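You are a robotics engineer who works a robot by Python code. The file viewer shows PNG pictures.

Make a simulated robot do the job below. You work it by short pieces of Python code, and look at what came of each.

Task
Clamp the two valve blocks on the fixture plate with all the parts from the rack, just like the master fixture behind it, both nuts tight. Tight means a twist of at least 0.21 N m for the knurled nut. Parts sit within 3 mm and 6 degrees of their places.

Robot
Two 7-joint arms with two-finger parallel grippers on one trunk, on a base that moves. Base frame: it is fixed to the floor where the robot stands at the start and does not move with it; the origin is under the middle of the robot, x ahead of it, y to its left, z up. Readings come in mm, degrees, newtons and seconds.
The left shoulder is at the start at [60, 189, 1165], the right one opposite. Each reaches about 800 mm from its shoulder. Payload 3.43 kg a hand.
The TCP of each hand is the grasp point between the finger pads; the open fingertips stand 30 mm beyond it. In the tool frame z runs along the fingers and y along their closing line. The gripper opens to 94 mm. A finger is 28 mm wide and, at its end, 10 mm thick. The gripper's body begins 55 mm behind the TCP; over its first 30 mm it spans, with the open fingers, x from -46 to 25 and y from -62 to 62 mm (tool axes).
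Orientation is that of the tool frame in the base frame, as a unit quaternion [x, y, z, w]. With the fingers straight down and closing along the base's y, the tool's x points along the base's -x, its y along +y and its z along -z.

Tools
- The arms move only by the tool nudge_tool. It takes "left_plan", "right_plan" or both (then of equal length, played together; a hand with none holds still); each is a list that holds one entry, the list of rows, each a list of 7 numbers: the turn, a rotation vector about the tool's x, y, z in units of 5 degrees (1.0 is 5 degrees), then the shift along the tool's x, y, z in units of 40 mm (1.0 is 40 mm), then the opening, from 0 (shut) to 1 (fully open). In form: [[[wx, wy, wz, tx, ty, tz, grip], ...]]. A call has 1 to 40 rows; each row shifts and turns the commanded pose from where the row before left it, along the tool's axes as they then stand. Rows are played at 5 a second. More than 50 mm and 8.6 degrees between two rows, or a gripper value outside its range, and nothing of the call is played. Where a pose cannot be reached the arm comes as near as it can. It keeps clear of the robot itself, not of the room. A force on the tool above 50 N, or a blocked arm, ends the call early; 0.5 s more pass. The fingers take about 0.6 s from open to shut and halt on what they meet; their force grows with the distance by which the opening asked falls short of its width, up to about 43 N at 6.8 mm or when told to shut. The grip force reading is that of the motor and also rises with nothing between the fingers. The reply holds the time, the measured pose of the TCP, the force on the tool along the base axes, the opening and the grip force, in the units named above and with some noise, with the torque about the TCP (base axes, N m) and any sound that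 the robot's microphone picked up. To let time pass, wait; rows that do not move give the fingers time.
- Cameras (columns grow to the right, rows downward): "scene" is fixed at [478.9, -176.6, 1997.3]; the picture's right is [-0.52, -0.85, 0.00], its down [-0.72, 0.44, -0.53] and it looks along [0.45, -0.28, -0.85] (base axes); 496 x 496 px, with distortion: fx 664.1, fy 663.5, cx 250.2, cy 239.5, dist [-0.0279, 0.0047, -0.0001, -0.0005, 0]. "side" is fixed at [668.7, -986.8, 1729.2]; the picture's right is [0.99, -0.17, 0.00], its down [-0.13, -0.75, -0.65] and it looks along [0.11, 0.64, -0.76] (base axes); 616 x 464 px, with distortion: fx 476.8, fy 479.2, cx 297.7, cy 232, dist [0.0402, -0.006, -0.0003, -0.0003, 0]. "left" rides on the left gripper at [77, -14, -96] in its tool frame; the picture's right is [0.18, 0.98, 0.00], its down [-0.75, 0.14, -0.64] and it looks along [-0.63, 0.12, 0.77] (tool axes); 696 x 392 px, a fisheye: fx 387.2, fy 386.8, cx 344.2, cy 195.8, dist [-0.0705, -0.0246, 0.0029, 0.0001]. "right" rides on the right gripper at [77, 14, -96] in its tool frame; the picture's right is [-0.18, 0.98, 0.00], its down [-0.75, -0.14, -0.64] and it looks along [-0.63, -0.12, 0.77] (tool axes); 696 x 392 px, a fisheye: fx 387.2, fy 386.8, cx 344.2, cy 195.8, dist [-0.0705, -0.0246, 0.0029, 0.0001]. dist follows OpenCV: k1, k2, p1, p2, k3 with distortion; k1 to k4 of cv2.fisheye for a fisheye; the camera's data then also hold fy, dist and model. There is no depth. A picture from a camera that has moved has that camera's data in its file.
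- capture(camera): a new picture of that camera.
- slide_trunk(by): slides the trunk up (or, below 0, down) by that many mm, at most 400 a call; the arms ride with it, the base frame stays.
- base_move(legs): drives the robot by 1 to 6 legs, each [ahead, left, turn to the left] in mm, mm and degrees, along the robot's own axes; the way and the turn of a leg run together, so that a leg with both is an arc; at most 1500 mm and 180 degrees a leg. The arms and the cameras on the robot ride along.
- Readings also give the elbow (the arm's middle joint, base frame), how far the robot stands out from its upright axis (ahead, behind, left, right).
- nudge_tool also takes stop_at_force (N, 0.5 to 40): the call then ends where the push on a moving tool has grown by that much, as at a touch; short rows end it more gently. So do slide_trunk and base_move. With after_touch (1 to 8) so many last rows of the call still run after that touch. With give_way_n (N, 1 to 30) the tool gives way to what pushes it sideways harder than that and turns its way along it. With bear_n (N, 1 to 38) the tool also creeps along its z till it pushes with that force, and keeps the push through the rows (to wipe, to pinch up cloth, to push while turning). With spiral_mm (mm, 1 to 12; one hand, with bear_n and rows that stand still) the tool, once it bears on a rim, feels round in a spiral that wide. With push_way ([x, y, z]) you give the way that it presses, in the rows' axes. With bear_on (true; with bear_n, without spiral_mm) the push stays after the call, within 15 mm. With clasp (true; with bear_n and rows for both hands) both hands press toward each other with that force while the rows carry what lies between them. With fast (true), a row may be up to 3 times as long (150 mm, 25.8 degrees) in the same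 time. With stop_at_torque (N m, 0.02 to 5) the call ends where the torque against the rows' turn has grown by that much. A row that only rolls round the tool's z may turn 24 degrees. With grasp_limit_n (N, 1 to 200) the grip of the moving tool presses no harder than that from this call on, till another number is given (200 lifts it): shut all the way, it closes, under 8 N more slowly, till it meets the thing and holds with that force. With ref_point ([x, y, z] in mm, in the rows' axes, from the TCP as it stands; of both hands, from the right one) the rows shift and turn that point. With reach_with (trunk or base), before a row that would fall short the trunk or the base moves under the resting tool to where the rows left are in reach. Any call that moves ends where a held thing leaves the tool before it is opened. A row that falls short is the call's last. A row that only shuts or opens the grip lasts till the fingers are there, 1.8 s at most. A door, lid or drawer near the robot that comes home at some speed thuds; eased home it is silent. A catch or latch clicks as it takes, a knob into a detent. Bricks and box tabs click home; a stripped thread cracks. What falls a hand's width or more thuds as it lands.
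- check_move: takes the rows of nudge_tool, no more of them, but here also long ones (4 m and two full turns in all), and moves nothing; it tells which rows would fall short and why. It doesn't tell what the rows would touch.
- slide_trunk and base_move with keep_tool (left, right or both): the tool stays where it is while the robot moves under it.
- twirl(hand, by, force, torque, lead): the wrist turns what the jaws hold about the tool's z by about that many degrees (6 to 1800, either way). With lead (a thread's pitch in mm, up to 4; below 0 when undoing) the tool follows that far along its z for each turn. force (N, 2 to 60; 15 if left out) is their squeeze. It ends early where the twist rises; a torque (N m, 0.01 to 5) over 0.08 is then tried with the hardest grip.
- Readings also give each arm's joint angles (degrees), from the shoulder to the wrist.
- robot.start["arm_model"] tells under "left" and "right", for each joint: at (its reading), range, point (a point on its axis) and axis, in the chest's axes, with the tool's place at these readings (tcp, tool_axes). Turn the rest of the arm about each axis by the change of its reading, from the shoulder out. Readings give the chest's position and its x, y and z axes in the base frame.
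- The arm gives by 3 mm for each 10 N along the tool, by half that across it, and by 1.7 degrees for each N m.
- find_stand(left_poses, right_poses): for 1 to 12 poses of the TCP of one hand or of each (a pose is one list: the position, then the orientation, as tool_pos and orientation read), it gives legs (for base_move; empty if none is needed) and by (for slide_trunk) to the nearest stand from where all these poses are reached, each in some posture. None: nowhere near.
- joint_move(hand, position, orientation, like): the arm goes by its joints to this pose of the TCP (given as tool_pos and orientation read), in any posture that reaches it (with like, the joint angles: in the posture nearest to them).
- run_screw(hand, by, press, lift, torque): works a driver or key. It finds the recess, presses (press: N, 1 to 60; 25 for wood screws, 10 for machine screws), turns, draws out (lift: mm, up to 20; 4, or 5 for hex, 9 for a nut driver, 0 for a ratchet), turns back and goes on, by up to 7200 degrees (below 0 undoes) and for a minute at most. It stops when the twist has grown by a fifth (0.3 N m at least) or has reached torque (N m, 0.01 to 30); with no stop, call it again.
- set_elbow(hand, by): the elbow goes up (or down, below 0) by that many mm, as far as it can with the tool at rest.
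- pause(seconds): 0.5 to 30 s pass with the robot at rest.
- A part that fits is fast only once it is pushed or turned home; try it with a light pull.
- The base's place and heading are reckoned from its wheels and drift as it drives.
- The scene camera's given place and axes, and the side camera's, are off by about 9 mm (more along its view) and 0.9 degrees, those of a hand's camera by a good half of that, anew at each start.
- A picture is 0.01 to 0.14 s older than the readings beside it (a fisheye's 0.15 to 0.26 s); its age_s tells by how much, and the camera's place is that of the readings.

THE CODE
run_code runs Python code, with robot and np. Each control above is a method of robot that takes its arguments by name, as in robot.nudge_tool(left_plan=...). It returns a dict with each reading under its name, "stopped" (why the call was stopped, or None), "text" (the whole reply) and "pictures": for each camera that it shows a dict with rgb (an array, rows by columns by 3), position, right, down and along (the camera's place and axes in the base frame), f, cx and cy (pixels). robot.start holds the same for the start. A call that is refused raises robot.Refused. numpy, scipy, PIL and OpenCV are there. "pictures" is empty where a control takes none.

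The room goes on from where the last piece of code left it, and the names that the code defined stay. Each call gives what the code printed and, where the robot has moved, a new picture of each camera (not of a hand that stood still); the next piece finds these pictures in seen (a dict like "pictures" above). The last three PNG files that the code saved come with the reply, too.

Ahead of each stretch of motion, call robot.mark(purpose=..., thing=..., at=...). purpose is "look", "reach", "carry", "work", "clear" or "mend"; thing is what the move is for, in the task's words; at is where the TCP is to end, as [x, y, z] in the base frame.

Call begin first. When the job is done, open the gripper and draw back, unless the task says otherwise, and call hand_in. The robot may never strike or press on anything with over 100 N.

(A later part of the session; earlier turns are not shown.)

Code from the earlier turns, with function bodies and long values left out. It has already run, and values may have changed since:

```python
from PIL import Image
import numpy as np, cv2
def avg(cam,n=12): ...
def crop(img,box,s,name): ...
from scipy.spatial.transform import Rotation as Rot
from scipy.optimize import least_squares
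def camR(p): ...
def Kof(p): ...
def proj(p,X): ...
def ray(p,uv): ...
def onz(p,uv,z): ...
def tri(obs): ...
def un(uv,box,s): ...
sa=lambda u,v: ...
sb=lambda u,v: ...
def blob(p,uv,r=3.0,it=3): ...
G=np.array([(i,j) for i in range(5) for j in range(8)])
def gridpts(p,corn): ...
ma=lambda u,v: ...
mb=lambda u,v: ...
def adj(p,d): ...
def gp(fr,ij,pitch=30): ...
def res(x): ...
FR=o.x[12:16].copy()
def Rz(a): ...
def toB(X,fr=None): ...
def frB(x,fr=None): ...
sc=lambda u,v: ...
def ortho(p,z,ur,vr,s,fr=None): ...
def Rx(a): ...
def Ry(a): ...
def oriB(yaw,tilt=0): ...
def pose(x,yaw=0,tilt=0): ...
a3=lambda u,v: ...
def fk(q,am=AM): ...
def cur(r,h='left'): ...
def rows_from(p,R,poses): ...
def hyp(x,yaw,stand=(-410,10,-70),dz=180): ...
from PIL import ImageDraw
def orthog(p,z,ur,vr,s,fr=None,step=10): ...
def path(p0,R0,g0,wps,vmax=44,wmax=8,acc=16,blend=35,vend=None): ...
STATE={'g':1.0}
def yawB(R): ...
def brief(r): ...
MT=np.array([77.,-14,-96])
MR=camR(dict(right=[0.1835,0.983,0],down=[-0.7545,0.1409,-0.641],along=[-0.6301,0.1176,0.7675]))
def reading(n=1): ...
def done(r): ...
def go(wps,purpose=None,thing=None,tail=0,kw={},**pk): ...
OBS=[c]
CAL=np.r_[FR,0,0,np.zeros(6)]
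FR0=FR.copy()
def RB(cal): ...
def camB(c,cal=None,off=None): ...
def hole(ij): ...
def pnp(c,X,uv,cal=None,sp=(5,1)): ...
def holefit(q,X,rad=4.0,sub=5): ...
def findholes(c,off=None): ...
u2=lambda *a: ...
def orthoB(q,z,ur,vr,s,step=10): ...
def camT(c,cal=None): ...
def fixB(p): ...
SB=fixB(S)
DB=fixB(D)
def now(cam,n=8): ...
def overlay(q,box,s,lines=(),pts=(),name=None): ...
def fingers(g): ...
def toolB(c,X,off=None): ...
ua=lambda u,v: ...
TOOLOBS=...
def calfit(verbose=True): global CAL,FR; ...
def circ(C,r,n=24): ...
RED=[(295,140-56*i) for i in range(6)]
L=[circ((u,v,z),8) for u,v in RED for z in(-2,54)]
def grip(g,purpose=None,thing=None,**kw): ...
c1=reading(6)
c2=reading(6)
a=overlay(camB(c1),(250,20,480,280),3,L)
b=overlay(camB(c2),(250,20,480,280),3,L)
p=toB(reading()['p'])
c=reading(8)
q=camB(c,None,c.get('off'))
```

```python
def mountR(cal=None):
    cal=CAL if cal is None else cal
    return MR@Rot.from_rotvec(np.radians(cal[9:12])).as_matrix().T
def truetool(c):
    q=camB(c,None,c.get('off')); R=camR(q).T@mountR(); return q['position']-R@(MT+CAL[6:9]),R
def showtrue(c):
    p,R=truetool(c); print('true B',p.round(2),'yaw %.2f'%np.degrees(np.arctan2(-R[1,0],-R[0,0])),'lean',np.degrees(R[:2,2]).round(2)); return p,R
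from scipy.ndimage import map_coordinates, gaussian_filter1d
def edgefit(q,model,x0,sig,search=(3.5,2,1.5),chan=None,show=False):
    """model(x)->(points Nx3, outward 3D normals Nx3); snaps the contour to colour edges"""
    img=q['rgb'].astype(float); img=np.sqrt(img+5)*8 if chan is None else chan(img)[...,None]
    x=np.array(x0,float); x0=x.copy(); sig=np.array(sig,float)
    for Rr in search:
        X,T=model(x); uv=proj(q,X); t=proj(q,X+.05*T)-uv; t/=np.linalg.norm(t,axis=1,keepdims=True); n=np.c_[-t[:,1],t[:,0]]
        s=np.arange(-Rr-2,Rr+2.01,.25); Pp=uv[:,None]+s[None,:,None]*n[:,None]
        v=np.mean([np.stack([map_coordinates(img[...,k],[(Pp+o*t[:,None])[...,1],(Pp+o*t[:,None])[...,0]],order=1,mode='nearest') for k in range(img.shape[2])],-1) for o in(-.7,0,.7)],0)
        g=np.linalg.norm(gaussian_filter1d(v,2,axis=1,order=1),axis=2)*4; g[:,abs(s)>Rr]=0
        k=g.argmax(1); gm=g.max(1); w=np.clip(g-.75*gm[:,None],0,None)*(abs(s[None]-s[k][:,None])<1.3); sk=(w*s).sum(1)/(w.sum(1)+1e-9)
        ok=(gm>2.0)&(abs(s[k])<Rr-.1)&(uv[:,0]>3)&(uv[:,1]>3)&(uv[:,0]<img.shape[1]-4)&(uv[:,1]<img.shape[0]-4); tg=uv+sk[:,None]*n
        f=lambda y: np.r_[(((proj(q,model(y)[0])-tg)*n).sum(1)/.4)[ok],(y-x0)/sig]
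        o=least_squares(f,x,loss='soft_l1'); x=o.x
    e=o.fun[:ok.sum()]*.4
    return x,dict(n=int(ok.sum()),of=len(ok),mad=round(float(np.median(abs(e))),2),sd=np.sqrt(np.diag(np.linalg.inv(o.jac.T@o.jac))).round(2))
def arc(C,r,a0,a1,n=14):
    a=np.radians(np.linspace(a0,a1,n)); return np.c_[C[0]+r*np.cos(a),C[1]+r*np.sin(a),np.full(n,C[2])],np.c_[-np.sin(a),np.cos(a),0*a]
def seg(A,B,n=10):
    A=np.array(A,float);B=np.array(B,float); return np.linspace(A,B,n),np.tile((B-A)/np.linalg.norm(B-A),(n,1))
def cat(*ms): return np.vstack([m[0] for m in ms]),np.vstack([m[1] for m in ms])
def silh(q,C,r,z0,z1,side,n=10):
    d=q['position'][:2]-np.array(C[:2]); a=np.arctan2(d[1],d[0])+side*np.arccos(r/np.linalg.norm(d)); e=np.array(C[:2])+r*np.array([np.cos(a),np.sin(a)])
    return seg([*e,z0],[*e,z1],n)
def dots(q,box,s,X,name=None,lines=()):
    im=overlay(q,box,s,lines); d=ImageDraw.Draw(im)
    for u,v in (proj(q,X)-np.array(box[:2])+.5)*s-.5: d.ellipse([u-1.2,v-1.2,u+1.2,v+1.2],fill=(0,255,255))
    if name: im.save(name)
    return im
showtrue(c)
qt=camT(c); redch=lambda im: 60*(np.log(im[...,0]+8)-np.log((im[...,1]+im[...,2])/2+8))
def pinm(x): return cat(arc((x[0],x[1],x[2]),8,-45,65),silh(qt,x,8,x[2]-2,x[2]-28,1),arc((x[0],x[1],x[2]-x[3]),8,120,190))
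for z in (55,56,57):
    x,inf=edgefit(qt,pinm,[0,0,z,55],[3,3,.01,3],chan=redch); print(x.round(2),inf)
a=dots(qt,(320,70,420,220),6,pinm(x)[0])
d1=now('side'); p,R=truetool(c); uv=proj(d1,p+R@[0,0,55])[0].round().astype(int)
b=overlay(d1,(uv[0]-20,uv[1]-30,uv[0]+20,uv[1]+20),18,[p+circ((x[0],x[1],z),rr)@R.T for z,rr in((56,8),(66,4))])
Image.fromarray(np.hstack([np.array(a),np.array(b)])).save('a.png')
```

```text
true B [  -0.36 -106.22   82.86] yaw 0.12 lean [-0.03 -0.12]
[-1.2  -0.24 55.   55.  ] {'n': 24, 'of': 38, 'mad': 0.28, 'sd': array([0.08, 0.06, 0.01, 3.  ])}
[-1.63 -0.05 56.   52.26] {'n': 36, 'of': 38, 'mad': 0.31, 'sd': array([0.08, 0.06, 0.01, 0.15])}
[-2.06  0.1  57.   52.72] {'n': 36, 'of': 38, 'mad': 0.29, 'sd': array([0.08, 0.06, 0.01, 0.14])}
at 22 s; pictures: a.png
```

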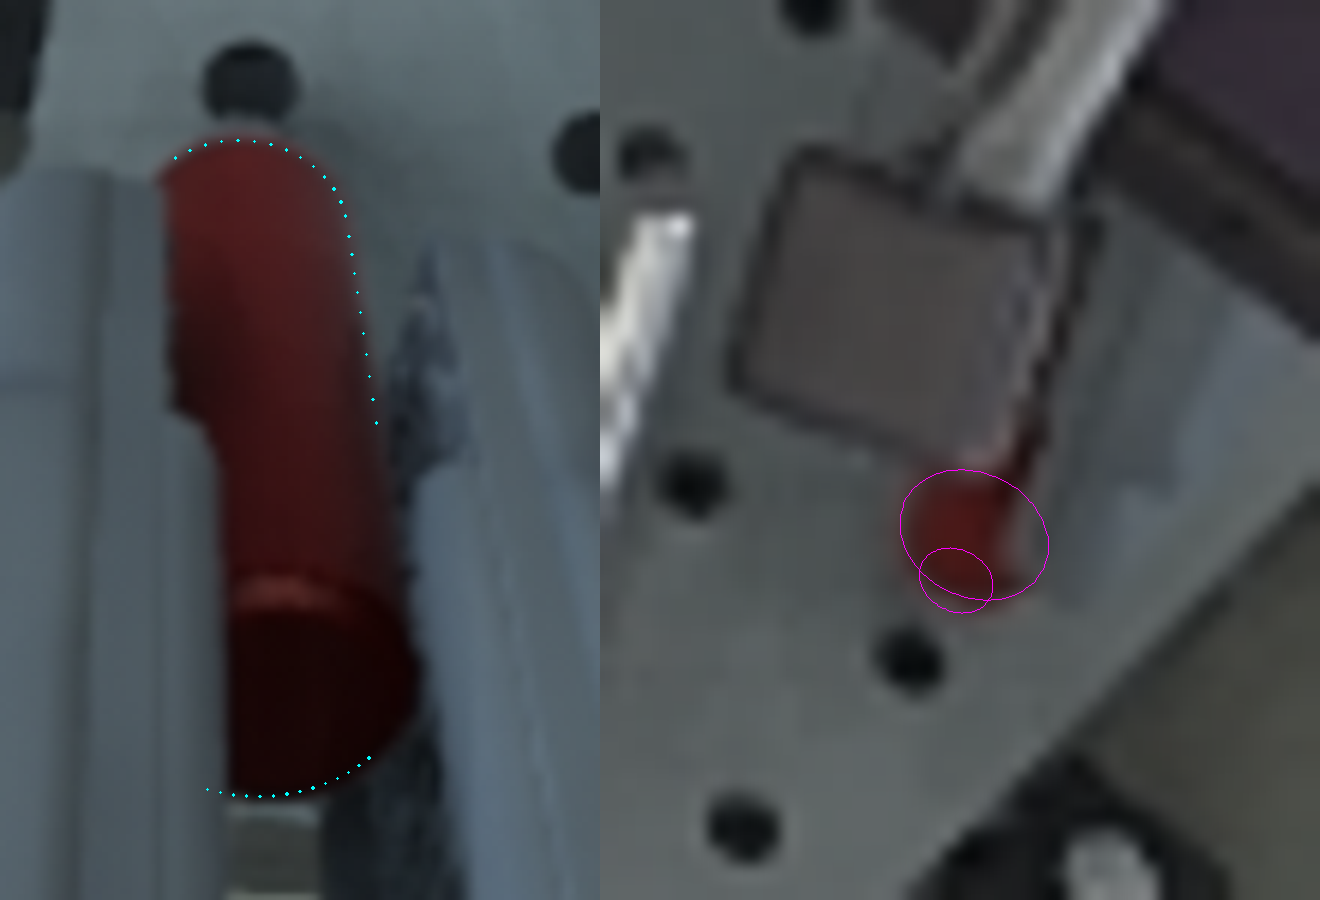

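```python
def rel(steps,purpose=None,thing=None,**kw):
    """steps: list of (dU,dV,dz,dyaw,gap or None) cumulative offsets in the plate frame from the present pose; one row each"""
    c=reading(); p0,R0=c['p'],c['R']; ps=[]; g=STATE['g']
    for s in steps:
        if len(s)>4 and s[4] is not None: g=s[4]/94.
        dR=np.eye(3) if len(s)<4 else (Rz(s[3]) if np.isscalar(s[3]) else Rz(FR[3])@Rot.from_rotvec(np.radians(s[3])).as_matrix()@Rz(-FR[3]))
        ps.append((p0+Rz(FR[3])@np.array(s[:3],float),dR@R0,g))
    if purpose: robot.mark(purpose=purpose,thing=thing,at=[float(v) for v in ps[-1][0]])
    r=robot.nudge_tool(left_plan=[rows_from(p0,R0,ps)],**kw); STATE['g']=g; return done(r)
def lower(dU,dV,fast,total,thing,force=8,step=2.,dyaw=0,purpose='carry',**kw):
    n=max(2,int(np.ceil(fast/5.))); st=[]
    for k in range(1,n+1):
        f=min(1,k/max(1,n-1)); st.append((dU*f,dV*f,-fast*k/n,np.array(dyaw)*f if not np.isscalar(dyaw) else dyaw*f))
    m=int(np.ceil((total-fast)/step))
    st+=[(dU,dV,-fast-(total-fast)*k/m,dyaw) for k in range(1,m+1)]
    return rel(st,purpose,thing,stop_at_force=force,**kw)
r=lower(-1.5,1.2,14,29,'red pin')
c=reading(8); OBS.append(c); findholes(c); p,R=showtrue(c)
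qt=camT(c); x,inf=edgefit(qt,pinm,[-1.8,0,56.5,53],[3,3,.01,3],chan=redch); print(x.round(2),inf, p+R@x[:3])
overlay(camB(c,None,c['off']),(260,20,500,240),4,[circ((0,-105,0),8),circ((0,-105,54),8)],name='a.png')
```

```text
t 25.0 B [  -2.8 -103.8   56.6] yaw 0.2 lean [ 0.1 -0.1] F [-0.3  0.1 -0.7] T [-0.03, 0.02, 0.01] gap 14.7 gf 42.6 STOP: stopped in row 11 (left hand): the force on the tool changed by as much as was asked; the commanded pose now lies on the row's line, as far along as the tool got
    ["left joints allow a turn about the tool's z of: [360.0, -300.0]", "stopped in row 11 (left hand): the force on the tool changed by as much as was asked; the commanded pose now lies on the row's line, as far along as the tool got"]
    cam-derived B [  -0.67 -104.68   57.03] yaw 0.25 lean [ 0.13 -0.16]
holes 25 r 3.92 rms 0.08 off [ 0.57 -0.02  0.08  0.02  0.31 -0.13]
true B [  -0.55 -104.81   56.75] yaw 0.12 lean [-0.21 -0.15]
[-1.9   0.06 56.5  52.44] {'n': 34, 'of': 38, 'mad': 0.29, 'sd': array([0.07, 0.08, 0.01, 0.13])} [   1.14621609 -104.89860549    0.24401654]
at 25 s; pictures: scene, left, side, a.png
```

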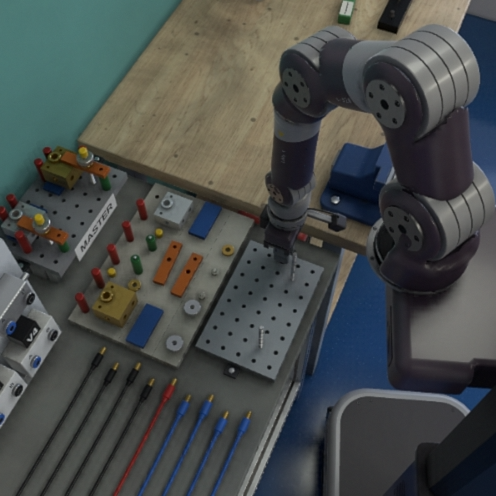

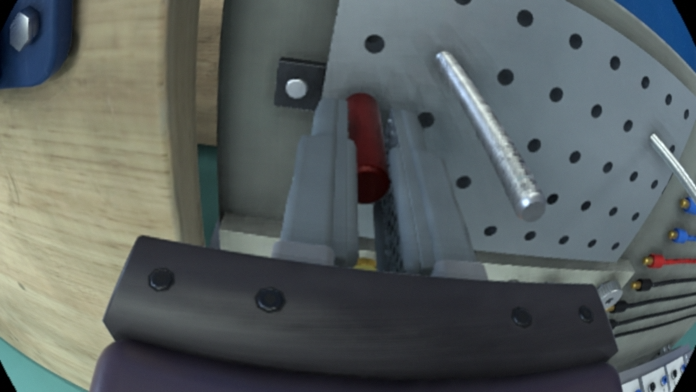

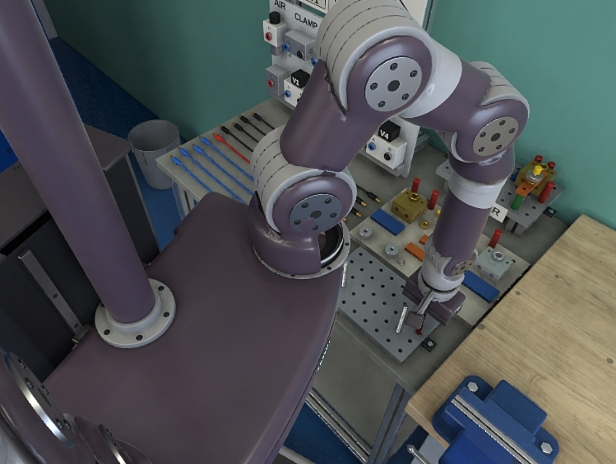

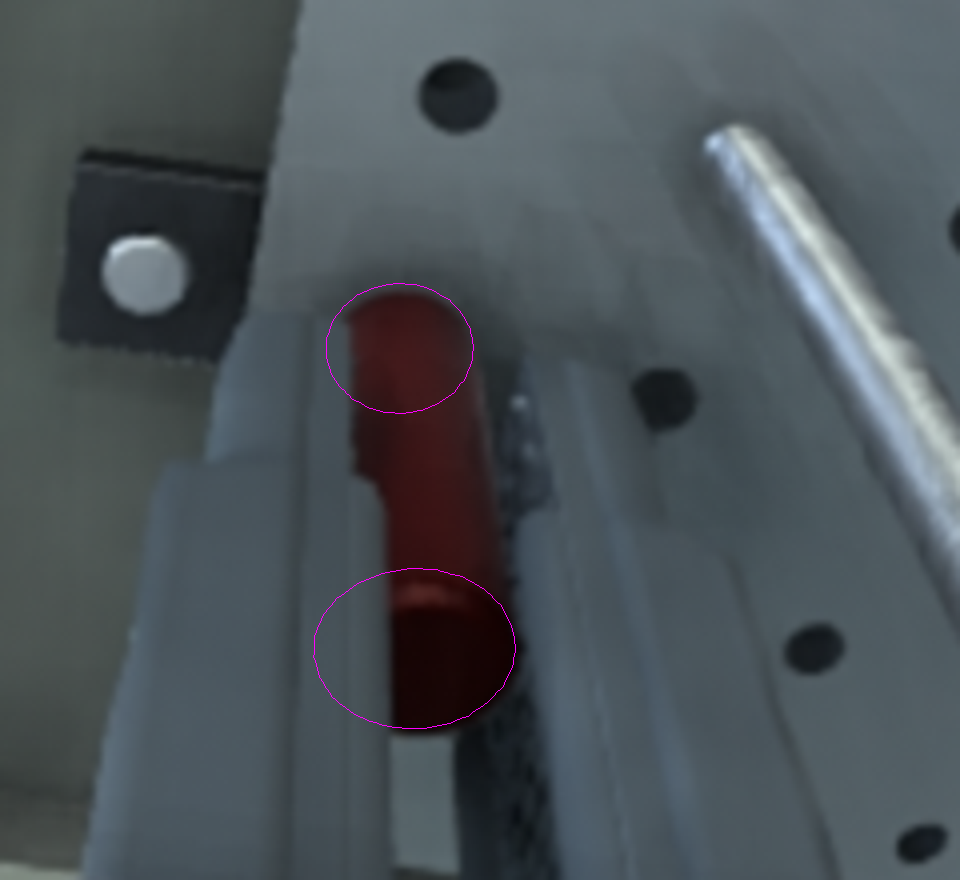

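```python
r=rel([(0,0,0)]*4,'work','red pin',bear_n=15)
c=reading(8); findholes(c); p,R=showtrue(c)
qt=camT(c); x,inf=edgefit(qt,pinm,[-1.8,0,56.5,53],[3,3,.01,3],chan=redch); print(x.round(2),inf, p+R@x[:3])
c2_=OBS[2]
def rackm(x):
    q=camB(c2_,None,np.r_[x[:6]]); ms=[]
    for u,v in RED[2:]:
        d=q['position'][:2]-[u,v]; a=np.degrees(np.arctan2(d[1],d[0]))
        ms+=[arc((u,v,x[6]),x[8],a-70,a+70,9),arc((u,v,x[7]),x[8],a+110,a+250,9),silh(q,(u,v),x[8],4,48,1,6),silh(q,(u,v),x[8],4,48,-1,6)]
    X,T=cat(*ms); q0=camB(c2_)
    return (X-q['position'])@camR(q).T@camR(q0)+q0['position'],T
x,inf=edgefit(camB(c2_),rackm,[0,0,0,0,0,0,-2,53,8],[2,2,1,.3,.3,.3,3,3,.5],chan=redch); print(x.round(2),inf)
```

```text
t 25.9 B [  -2.9 -103.8   56.4] yaw 0.2 lean [ 0.2 -0.2] F [-1.   0.3 13.9] T [-0.02, 0.07, 0.03] gap 14.7 gf 42.9  
    ["left joints allow a turn about the tool's z of: [360.0, -300.0]"]
    cam-derived B [  -0.87 -104.8    56.79] yaw 0.27 lean [ 0.26 -0.19]
holes 25 r 3.93 rms 0.07 off [ 0.36  0.17  0.13 -0.04  0.24 -0.12]
true B [  -0.83 -104.84   56.64] yaw 0.14 lean [-0.   -0.25]
[-1.88 -0.03 56.5  52.51] {'n': 36, 'of': 38, 'mad': 0.33, 'sd': array([0.08, 0.08, 0.01, 0.14])} [   1.04828181 -105.11841024    0.14033619]
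[ 2.17  0.47  0.1   0.04  0.39 -0.   -1.22 52.69  7.25] {'n': 120, 'of': 120, 'mad': 0.2, 'sd': array([0.4 , 0.29, 0.92, 0.09, 0.13, 0.05, 1.  , 0.95, 0.04])}
at 26 s; pictures: scene, side
```

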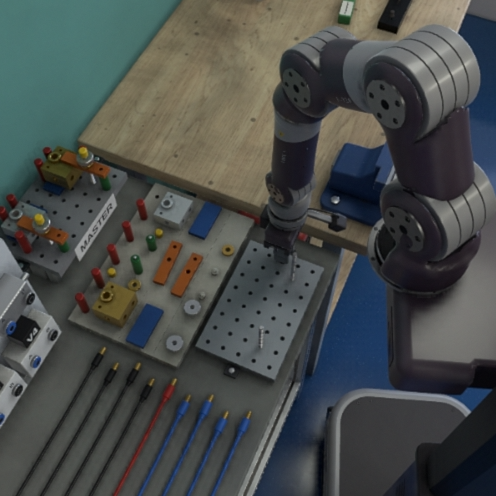

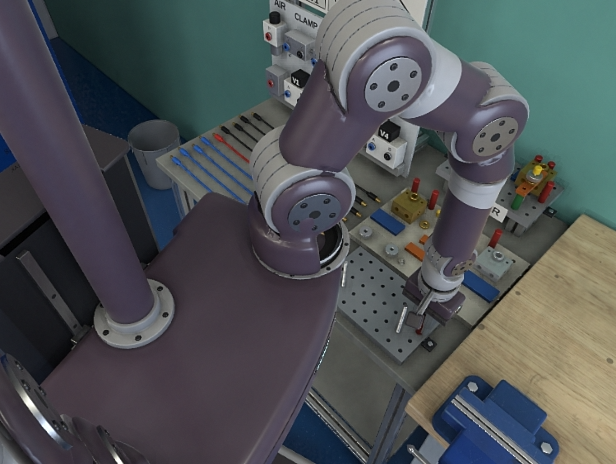

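```python
for n,a,b in [('B port',sa(213,822),sb(395,208)),('A port',sa(145,928),sb(322,163)),('corner top',sa(203,741),sb(440,190)),('corner bot',sa(247,806),sb(420,265))]:
    print(n,*[np.round(x,1) for x in tri([(SB,a),(DB,b)])])
for U in (300,330,360):
    d=ray(DB,[sb(484,305),sb(555,0)]); print(U,(DB['position']+d*((U-DB['position'][0])/d[:,0])[:,None]).round().tolist())
print(onz(DB,[sb(484,305),sb(440,300)],-16).round(),onz(SB,[sa(155,640)],-16).round())
box=lambda u0,u1,v0,v1,z: [(u0,v0,z),(u1,v0,z),(u1,v1,z),(u0,v1,z),(u0,v0,z)]
a=overlay(SB,(0,200,140,400),5,[box(270,341,78,202,110),box(270,341,78,202,200)]); b=overlay(DB,(340,40,500,240),5,[box(270,341,78,202,110),box(270,341,78,202,200)])
Image.fromarray(np.hstack([np.array(a),np.array(b)])).save('a.png')
```

```text
B port [286.7 229.4  76.9] [0.8 0.8]
A port [286.  281.6  77.7] [0.5 0.5]
corner top [297.3 207.4  99.1] [2.3 2.3]
corner bot [291.3 209.   45.9] [0.5 0.5]
300 [[300.0, 169.0, 38.0], [300.0, 170.0, 237.0]]
330 [[330.0, 185.0, 7.0], [330.0, 187.0, 213.0]]
360 [[360.0, 202.0, -24.0], [360.0, 204.0, 190.0]]
[[352. 198. -16.]
 [337. 218. -16.]] [[406. 137. -16.]]
at 26 s; pictures: a.png
```

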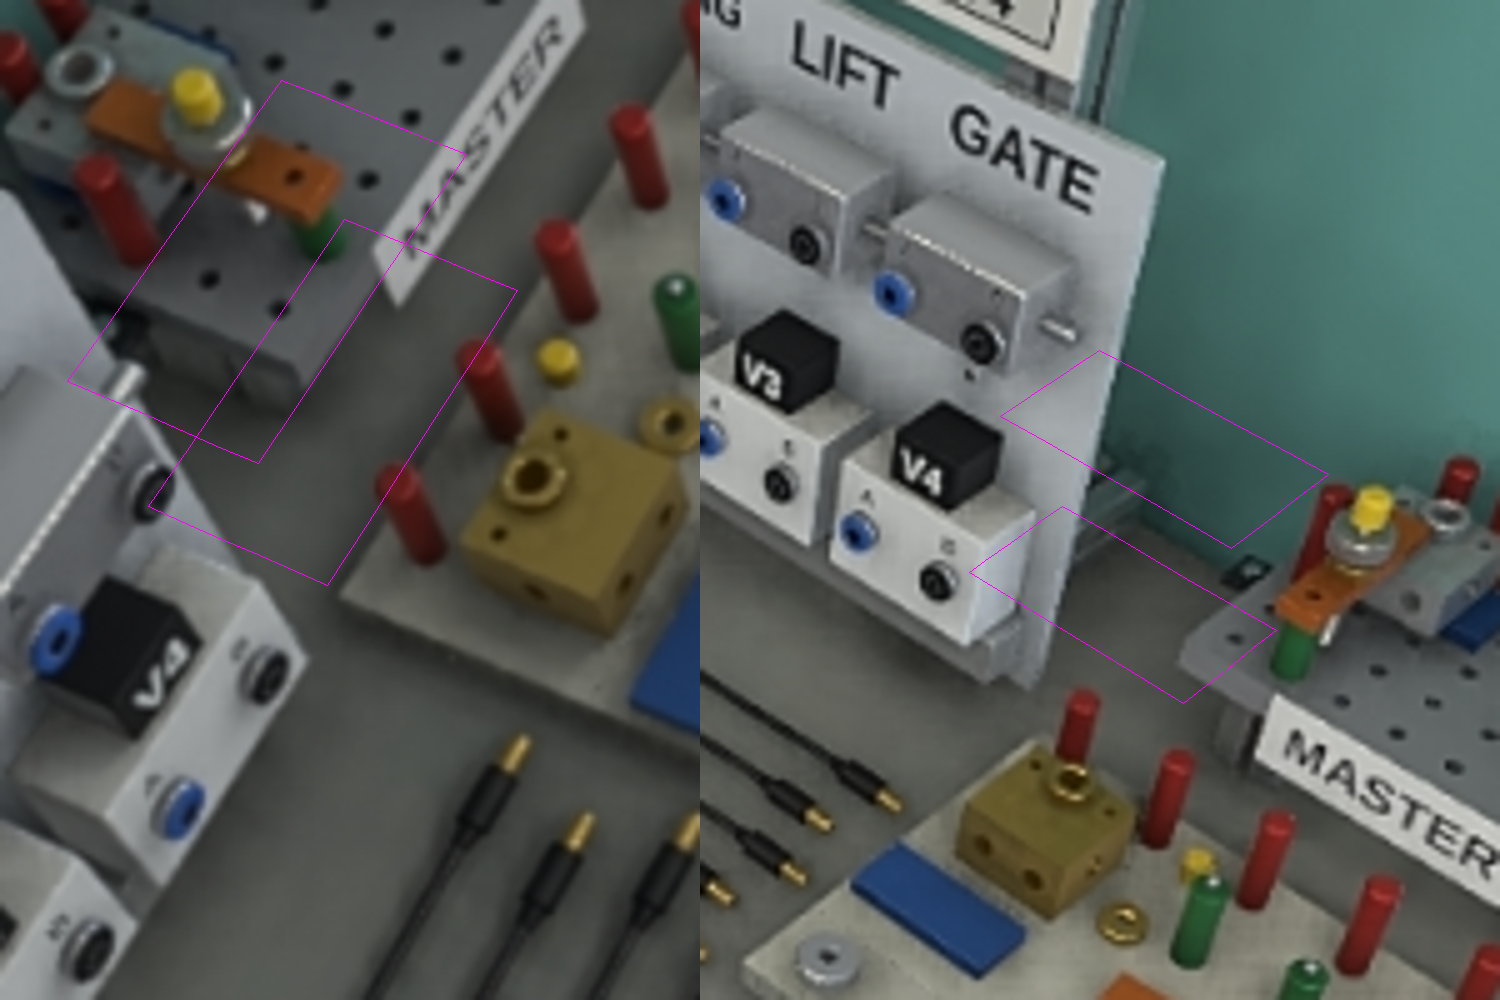

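```python
print('rod',tri([(SB,un((136,376),(0,200),5)),(DB,un((372,333),(340,40),5))]))
print('cyl corner',tri([(SB,un((122,402),(0,200),5)),(DB,un((327,297),(340,40),5))]))
q=camT(c)
for X0 in (20,25):
  for uv in [(140,237),(105,325),(597,285),(617,352),(100,350),(625,375)]:
    d=ray(q,uv)[0]; X=q['position']+d*(X0-q['position'][0])/d[0]; print(X0,uv,X.round(1))
d1=now('side'); s1=now('scene'); p,R=truetool(c)
L=[p+np.array(box(-46,25,-45,45,z))@R.T for z in(-55,-85,-115)]+[p+circ((0,0,z),40)@R.T for z in (-140,)]
a=overlay(s1,(245,160,365,280),6,L); b=overlay(d1,(380,220,500,340),6,L)
Image.fromarray(np.hstack([np.array(a),np.array(b)])).save('a.png')
```

```text
rod (array([308.68384035, 199.56701792, 225.57393697]), array([0.9, 0.9]))
cyl corner (array([295.30281884, 215.98543665, 243.61771513]), array([1., 1.]))
20 (140, 237) [ 20.  -47.9 -50.8]
20 (105, 325) [ 20.  -47.7 -70.8]
20 (597, 285) [ 20.   52.9 -50.5]
20 (617, 352) [ 20.   51.4 -70.5]
20 (100, 350) [ 20.  -47.1 -75.6]
20 (625, 375) [ 20.   52.1 -77.2]
25 (140, 237) [ 25.  -45.1 -54.9]
25 (105, 325) [ 25.  -44.8 -73. ]
25 (597, 285) [ 25.   46.  -54.7]
25 (617, 352) [ 25.   44.7 -72.8]
25 (100, 350) [ 25.  -44.3 -77.3]
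25 (625, 375) [ 25.   45.3 -78.8]
at 26 s; pictures: a.png
```

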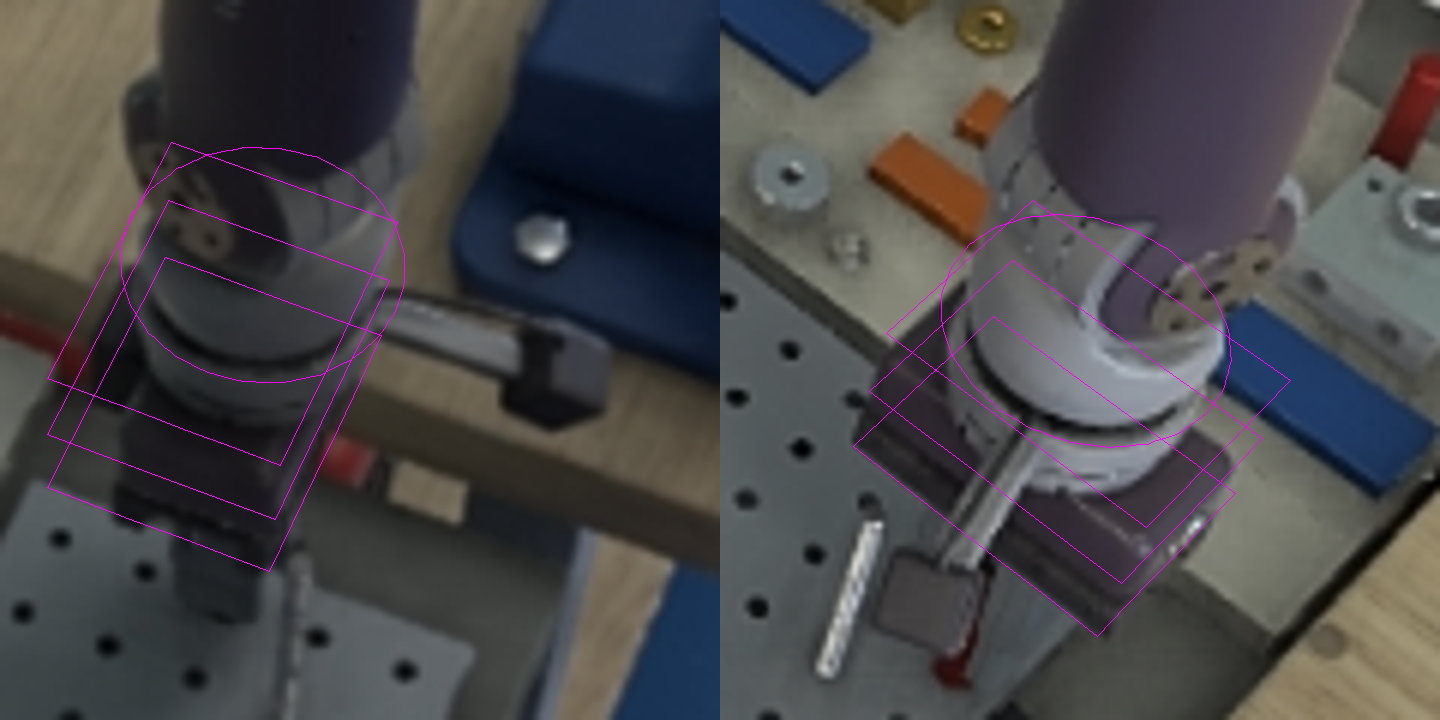

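```python
def calfit(verbose=True):
    global CAL,FR
    use=[c for c in OBS if len(c.get('X',[]))>=8]
    def f(x):
        cal=x[:12]; r=[]
        for i,c in enumerate(use):
            off=x[12+6*i:18+6*i]
            r.append(((proj(camB(c,cal,off),c['X'])-c['uv'])/c.get('sig',.15)).ravel()); r.append(off[:3]/.6); r.append(off[3:]/.12)
        q=camT(OBS[0],cal)
        for X,uv,s in TOOLOBS: r.append((proj(q,X)[0]-uv)/s)
        r+= [(cal[:3]-FR0[:3])/15,[(cal[3]-FR0[3])/1.5],cal[4:6]/.1,cal[6:9]/4,cal[9:12]/.4]
        return np.concatenate(r)
    o=least_squares(f,np.r_[CAL,np.concatenate([c['off'] for c in use])],loss='soft_l1'); CAL=o.x[:12].copy(); FR=CAL[:4].copy()
    sd=np.sqrt(np.diag(np.linalg.inv(o.jac.T@o.jac)))[:12]
    for i,c in enumerate(use): c['off']=o.x[12+6*i:18+6*i]
    if verbose:
        print('CAL',CAL.round(2)); print('sd ',sd.round(2))
        for c in use: print('  ',toB(c['p']).round(),round(yawB(c['R'])),c['off'].round(2))
calfit()
def go(wps,purpose=None,thing=None,tail=0,kw={},pre=None,**pk):
    c=reading(); W=[(frB(x),oriB(y) if np.isscalar(y) else y,g/94.) for x,y,g in wps]
    g0=STATE['g'] if pre is None else pre/94.
    ps=path(c['p'],c['R'],g0,W,**pk); ps+= [ps[-1]]*tail
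    rows=rows_from(c['p'],c['R'],ps)
    if pre is not None: rows=[[0,0,0,0,0,0,g0]]+rows
    if purpose: robot.mark(purpose=purpose,thing=thing,at=[float(v) for v in W[-1][0]])
    r=robot.nudge_tool(left_plan=[rows],**kw); STATE['g']=W[-1][2]; return done(r)
def here():
    c=reading(); return toB(c['p']),yawB(c['R'])
def brief(r):
    p,R=cur(r); zb=Rz(-FR[3])@R[:,2]
    print('t',r['clock'],'F',(Rz(-FR[3])@np.array(r['left_force'])).round(1),'T',r['left_wrist_torque'],'gap',r['left_finger_gap'],'gf',r['left_grasp_force'],'chest z',r['chest position'][2])
    ex=[l for l in r['text'].split('\n') if not l.startswith(('clock','left_','right_','trunk travel','robot x','stands out','chest','left joints allow'))]
    if ex: print('   ',ex)
p,y=here()
robot.mark(purpose='clear',thing='red pin',at=[float(v) for v in frB([p[0],p[1],112])])
r=grip(28)
r=go([([p[0],p[1],115],0,28),([270,125,115],0,32),([294,140,105],0,32),([294,140,56],0,32)],'reach','red pin',blend=25)
c=reading(6)
L=[circ((u,v,z),7.4) for u,v in RED[:5] for z in(-1,53)]
overlay(camB(c),(100,0,600,280),2.8,L,name='a.png')
qt=camT(c)
def pinm2(x): return cat(arc((x[0],x[1],x[2]),7.3,-65,65),silh(qt,x,7.3,x[2]-2,x[2]-45,1),silh(qt,x,7.3,x[2]-2,x[2]-45,-1),arc((x[0],x[1],x[2]-53.8),7.3,120,240))
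x,inf=edgefit(qt,pinm2,[-1,0,57],[3,3,1.5],chan=redch,search=(6,3,1.5)); print(x.round(2),inf)
```

```text
CAL [ 938.28 -490.61  864.82   33.61    0.04   -0.04   -5.41   -4.31    1.76    0.54    0.36    0.58]
sd  [0.82 0.65 0.9  0.39 0.1  0.11 0.56 0.63 0.81 0.13 0.13 0.38]
   [-13. -51. 175.] -25 [-0.22  0.07  0.31 -0.08 -0.04  0.07]
   [  -1. -106.   83.] 0 [ 0.89 -0.06 -0.41  0.    0.03 -0.02]
   [  -0. -105.   57.] 0 [-0.34  0.01  0.07  0.01  0.09 -0.06]
t 28.0 F [ 0.7 -1.3 -0.6] T [0.02, -0.01, -0.04] gap 28.6 gf 0.0 chest z 1343.7
    cam-derived B [  -0.92 -106.75   54.14] yaw 0.28 lean [ 0.08 -0.19]
t 32.2 F [ 0.3 -0.1 -0.1] T [0.02, -0.01, 0.0] gap 31.9 gf 0.1 chest z 1342.4
    cam-derived B [294.9  141.07  49.96] yaw -0.23 lean [-0.29 -0.13]
[ 0.93 -1.94 51.67] {'n': 45, 'of': 48, 'mad': 0.2, 'sd': array([0.14, 0.05, 0.2 ])}
at 32 s; pictures: scene, left, side, a.png
```

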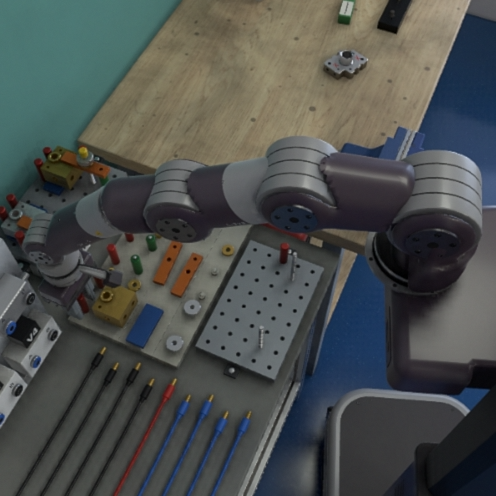

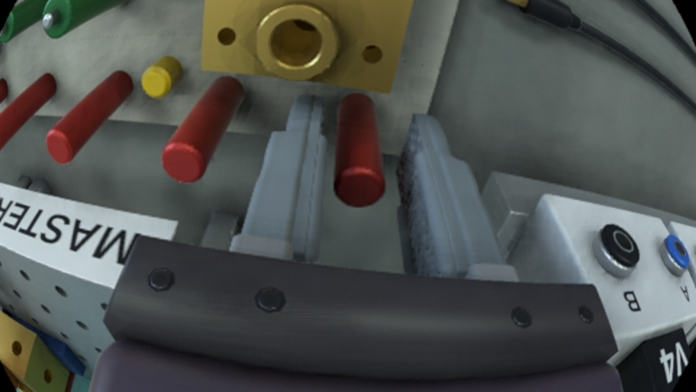

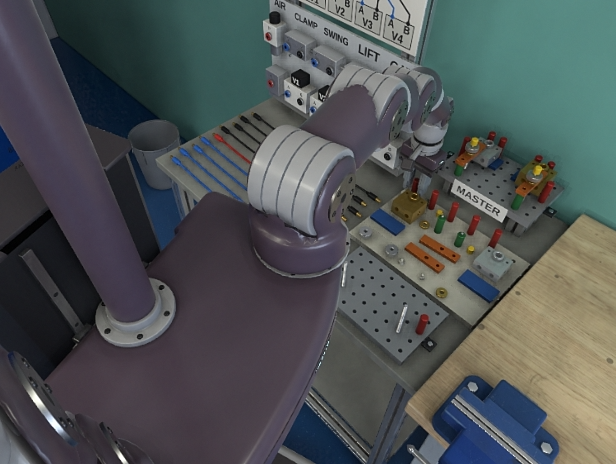

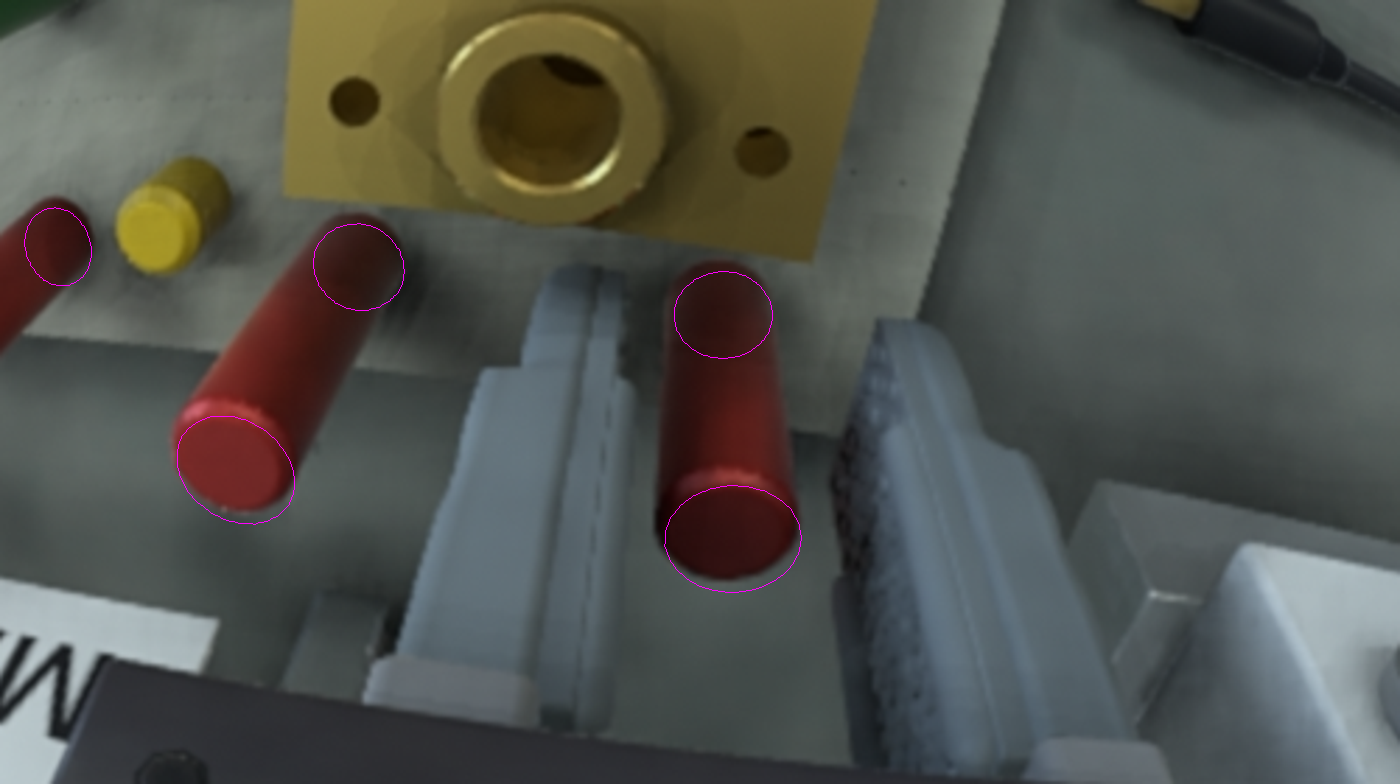

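```python
r=rel([(0,-1.8,2,0,24),(0,-1.8,2,0,24),(0,-1.8,2,0,0)],'reach','red pin')
def pinm(x): return cat(arc((x[0],x[1],x[2]),7.3,-45,65),silh(qt,x,7.3,x[2]-2,x[2]-28,1),arc((x[0],x[1],x[2]-53.8),7.3,120,190))
def heldpin(c,x0=(0,0,55)):
    global qt
    qt=camT(c); x,inf=edgefit(qt,pinm,x0,[3,1,3],chan=redch,search=(6,3,1.5)); print('pin in tool',x.round(2),inf); return x
c=reading(6); x=heldpin(c,(1,0,53))
p,y=here()
r=go([([p[0],p[1],112],0,0),([250,125,112],0,0),([40,108,112],0,0),([x[0]+.5,105.5,100],0,0),([x[0]+.5,105.5,x[2]+14],0,0)],'carry','red pin',blend=30)
c=reading(8); OBS.append(c); findholes(c); p,R=showtrue(c); x=heldpin(c,x); print('pin foot',(p+R@x).round(2))
dots(qt,(200,0,560,260),3,pinm(x)[0],'a.png')
```

```text
t 33.3 F [-0.4  0.3  0.5] T [-0.02, 0.01, 0.0] gap 14.8 gf 42.5 chest z 1342.5
    cam-derived B [294.78 139.58  52.08] yaw -0.16 lean [-0.21 -0.1 ]
pin in tool [ 0.18  0.21 53.91] {'n': 37, 'of': 38, 'mad': 0.13, 'sd': array([0.15, 0.08, 0.22])}
t 36.2 F [-0.2 -0.6 -0.1] T [-0.03, 0.0, 0.04] gap 14.8 gf 43.3 chest z 1343.0
    cam-derived B [  0.97 104.36  68.76] yaw -0.06 lean [ 0.13 -0.  ]
holes 21 r 3.87 rms 0.10 off [-0.04 -0.11  2.44 -0.01  0.13 -0.01]
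true B [  0.78 104.27  70.96] yaw -0.07 lean [-0.04 -0.05]
pin in tool [ 0.35  0.34 54.1 ] {'n': 37, 'of': 38, 'mad': 0.22, 'sd': array([0.16, 0.09, 0.25])}
pin foot [  0.39 104.55  16.86]
at 36 s; pictures: scene, left, side, a.png
```

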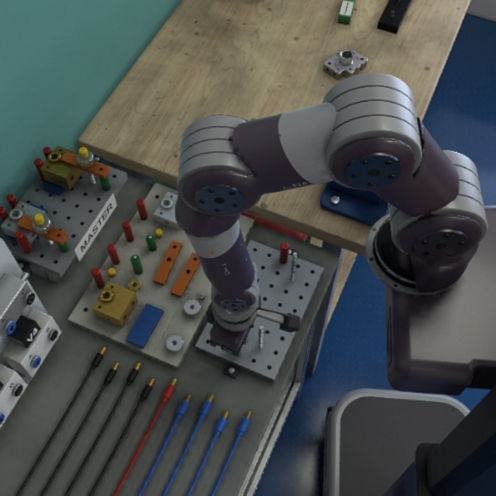

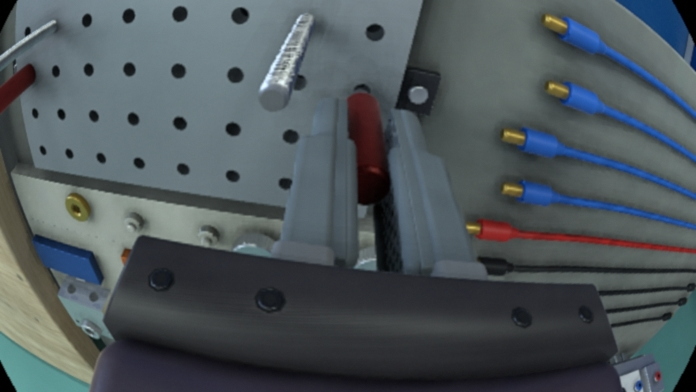

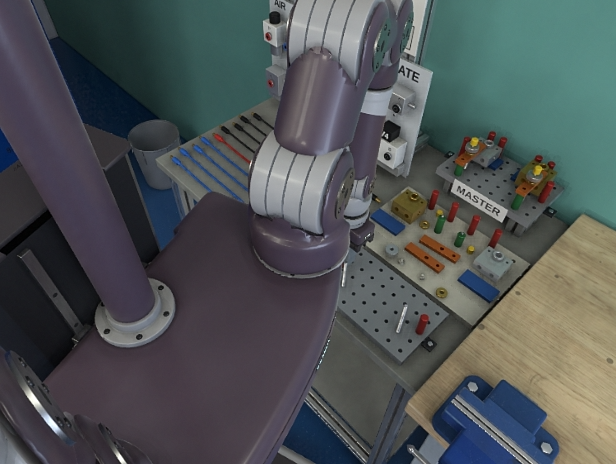

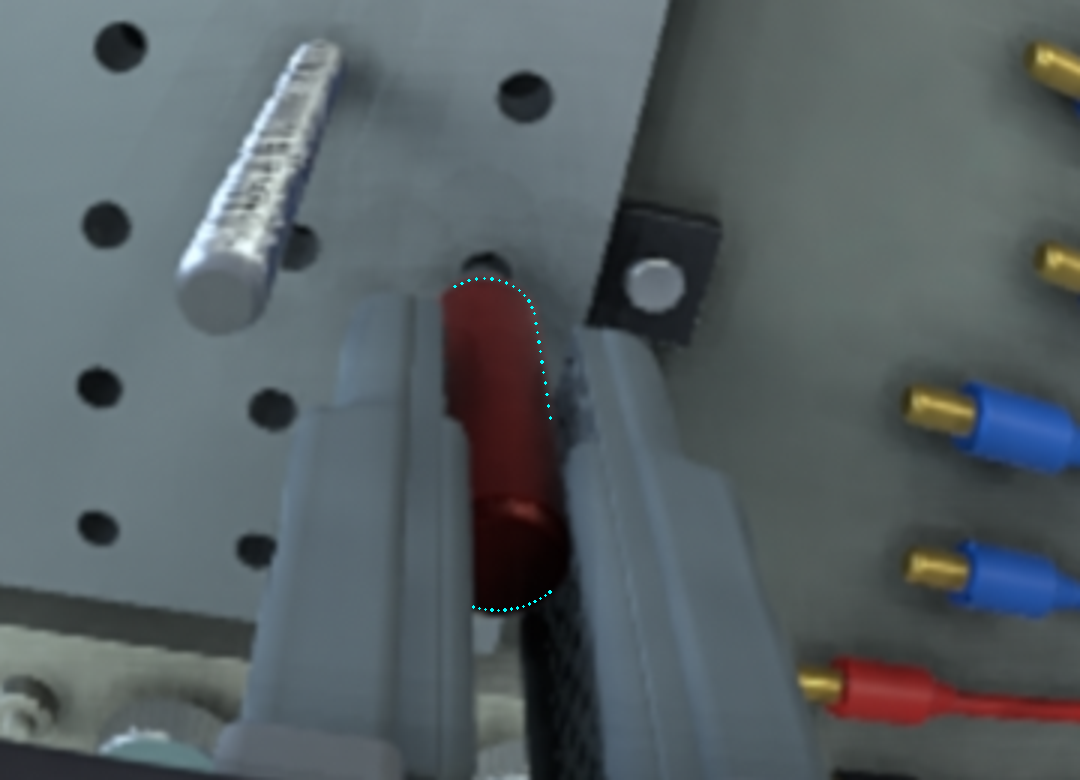

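```python
def lower(dU,dV,fast,total,thing,force=8,step=2.5,dyaw=0,purpose='carry',**kw):
    n=max(1,int(np.ceil(fast/5.))); st=[]
    for k in range(1,n+1):
        f=min(1,k/max(1,n-1)); st.append((dU*f,dV*f,-fast*k/n,np.array(dyaw)*f if not np.isscalar(dyaw) else dyaw*f))
    m=int(np.ceil((total-fast)/step))
    st+=[(dU,dV,-fast-(total-fast)*k/m,dyaw) for k in range(1,m+1)]
    return rel(st,purpose,thing,stop_at_force=force,**kw)
r=lower(-.4,.45,1,22,'red pin',force=10)
c=reading(8); OBS.append(c); findholes(c); p,R=showtrue(c); x=heldpin(c,x); print('pin foot',(p+R@x).round(2))
```

```text
t 38.7 F [-0.1 -3.6 -1.4] T [-0.09, -0.14, -0.03] gap 14.8 gf 43.5 chest z 1342.9
    ["stopped in row 10 (left hand): the force on the tool changed by as much as was asked; the commanded pose now lies on the row's line, as far along as the tool got"]
    cam-derived B [ -0.32 106.28  53.72] yaw -0.24 lean [ 0.03 -0.46]
holes 24 r 3.90 rms 0.11 off [ 0.33 -0.51  1.48 -0.06  0.13  0.07]
true B [ -0.18 105.8   54.96] yaw -0.18 lean [-0.14 -0.56]
pin in tool [ 0.18  0.38 54.31] {'n': 38, 'of': 38, 'mad': 0.26, 'sd': array([0.16, 0.09, 0.26])}
pin foot [ -0.49 105.65   0.65]
at 39 s; pictures: scene, left, side
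```

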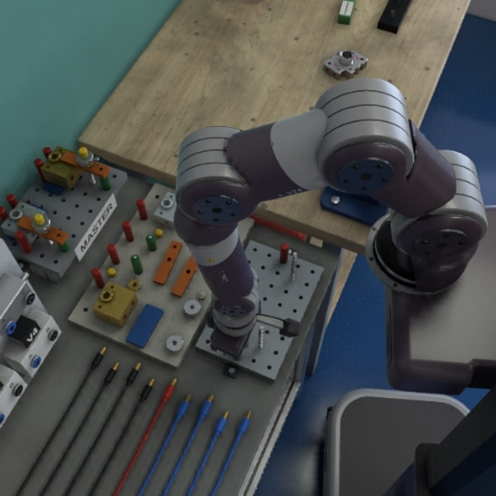

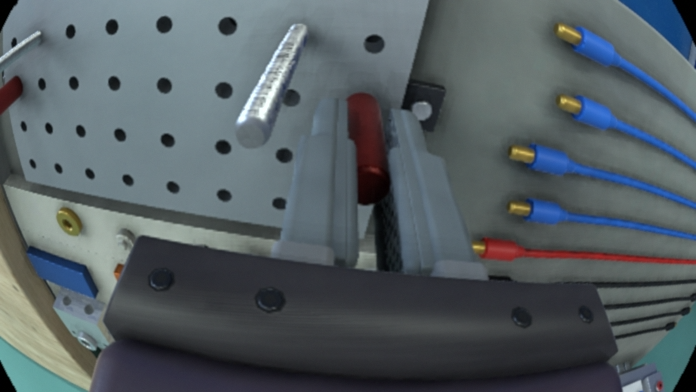

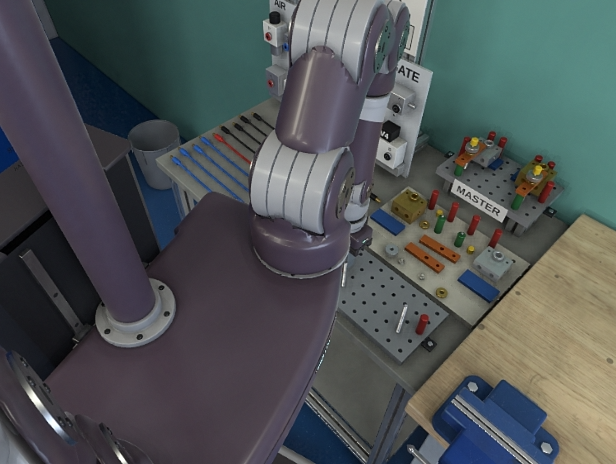

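```python
def release(g,thing,zup):
    p,y=here(); robot.mark(purpose='clear',thing=thing,at=[float(v) for v in frB([p[0],p[1],zup])]); grip(g); return here()
p,y=release(28,'red pin',105)
r=go([([p[0],p[1],108],0,28),([150,122,100],0,92),([177.5,125,58],0,92)],'reach','blue pad',blend=25)
c=reading(8)
q=camB(c)
L=[box(159.5,195.5,85,165,7.6),box(159.5,195.5,85,165,-2),box(214,270,85,145,35.7),box(214,270,85,145,-2)]
overlay(q,(80,0,640,300),2.5,L,name='a.png')
```

```text
t 39.2 F [-0.6  0.7  0.1] T [-0.03, -0.03, 0.0] gap 27.5 gf 0.0 chest z 1343.0
    cam-derived B [  0.12 106.17  53.07] yaw -0.22 lean [0.34 0.14]
t 41.6 F [-0.8  0.6  0.2] T [-0.02, -0.01, -0.02] gap 91.7 gf 0.1 chest z 1343.4
    cam-derived B [177.93 126.61  59.01] yaw 0.52 lean [-0.22  0.09]
at 42 s; pictures: scene, left, side, a.png
```

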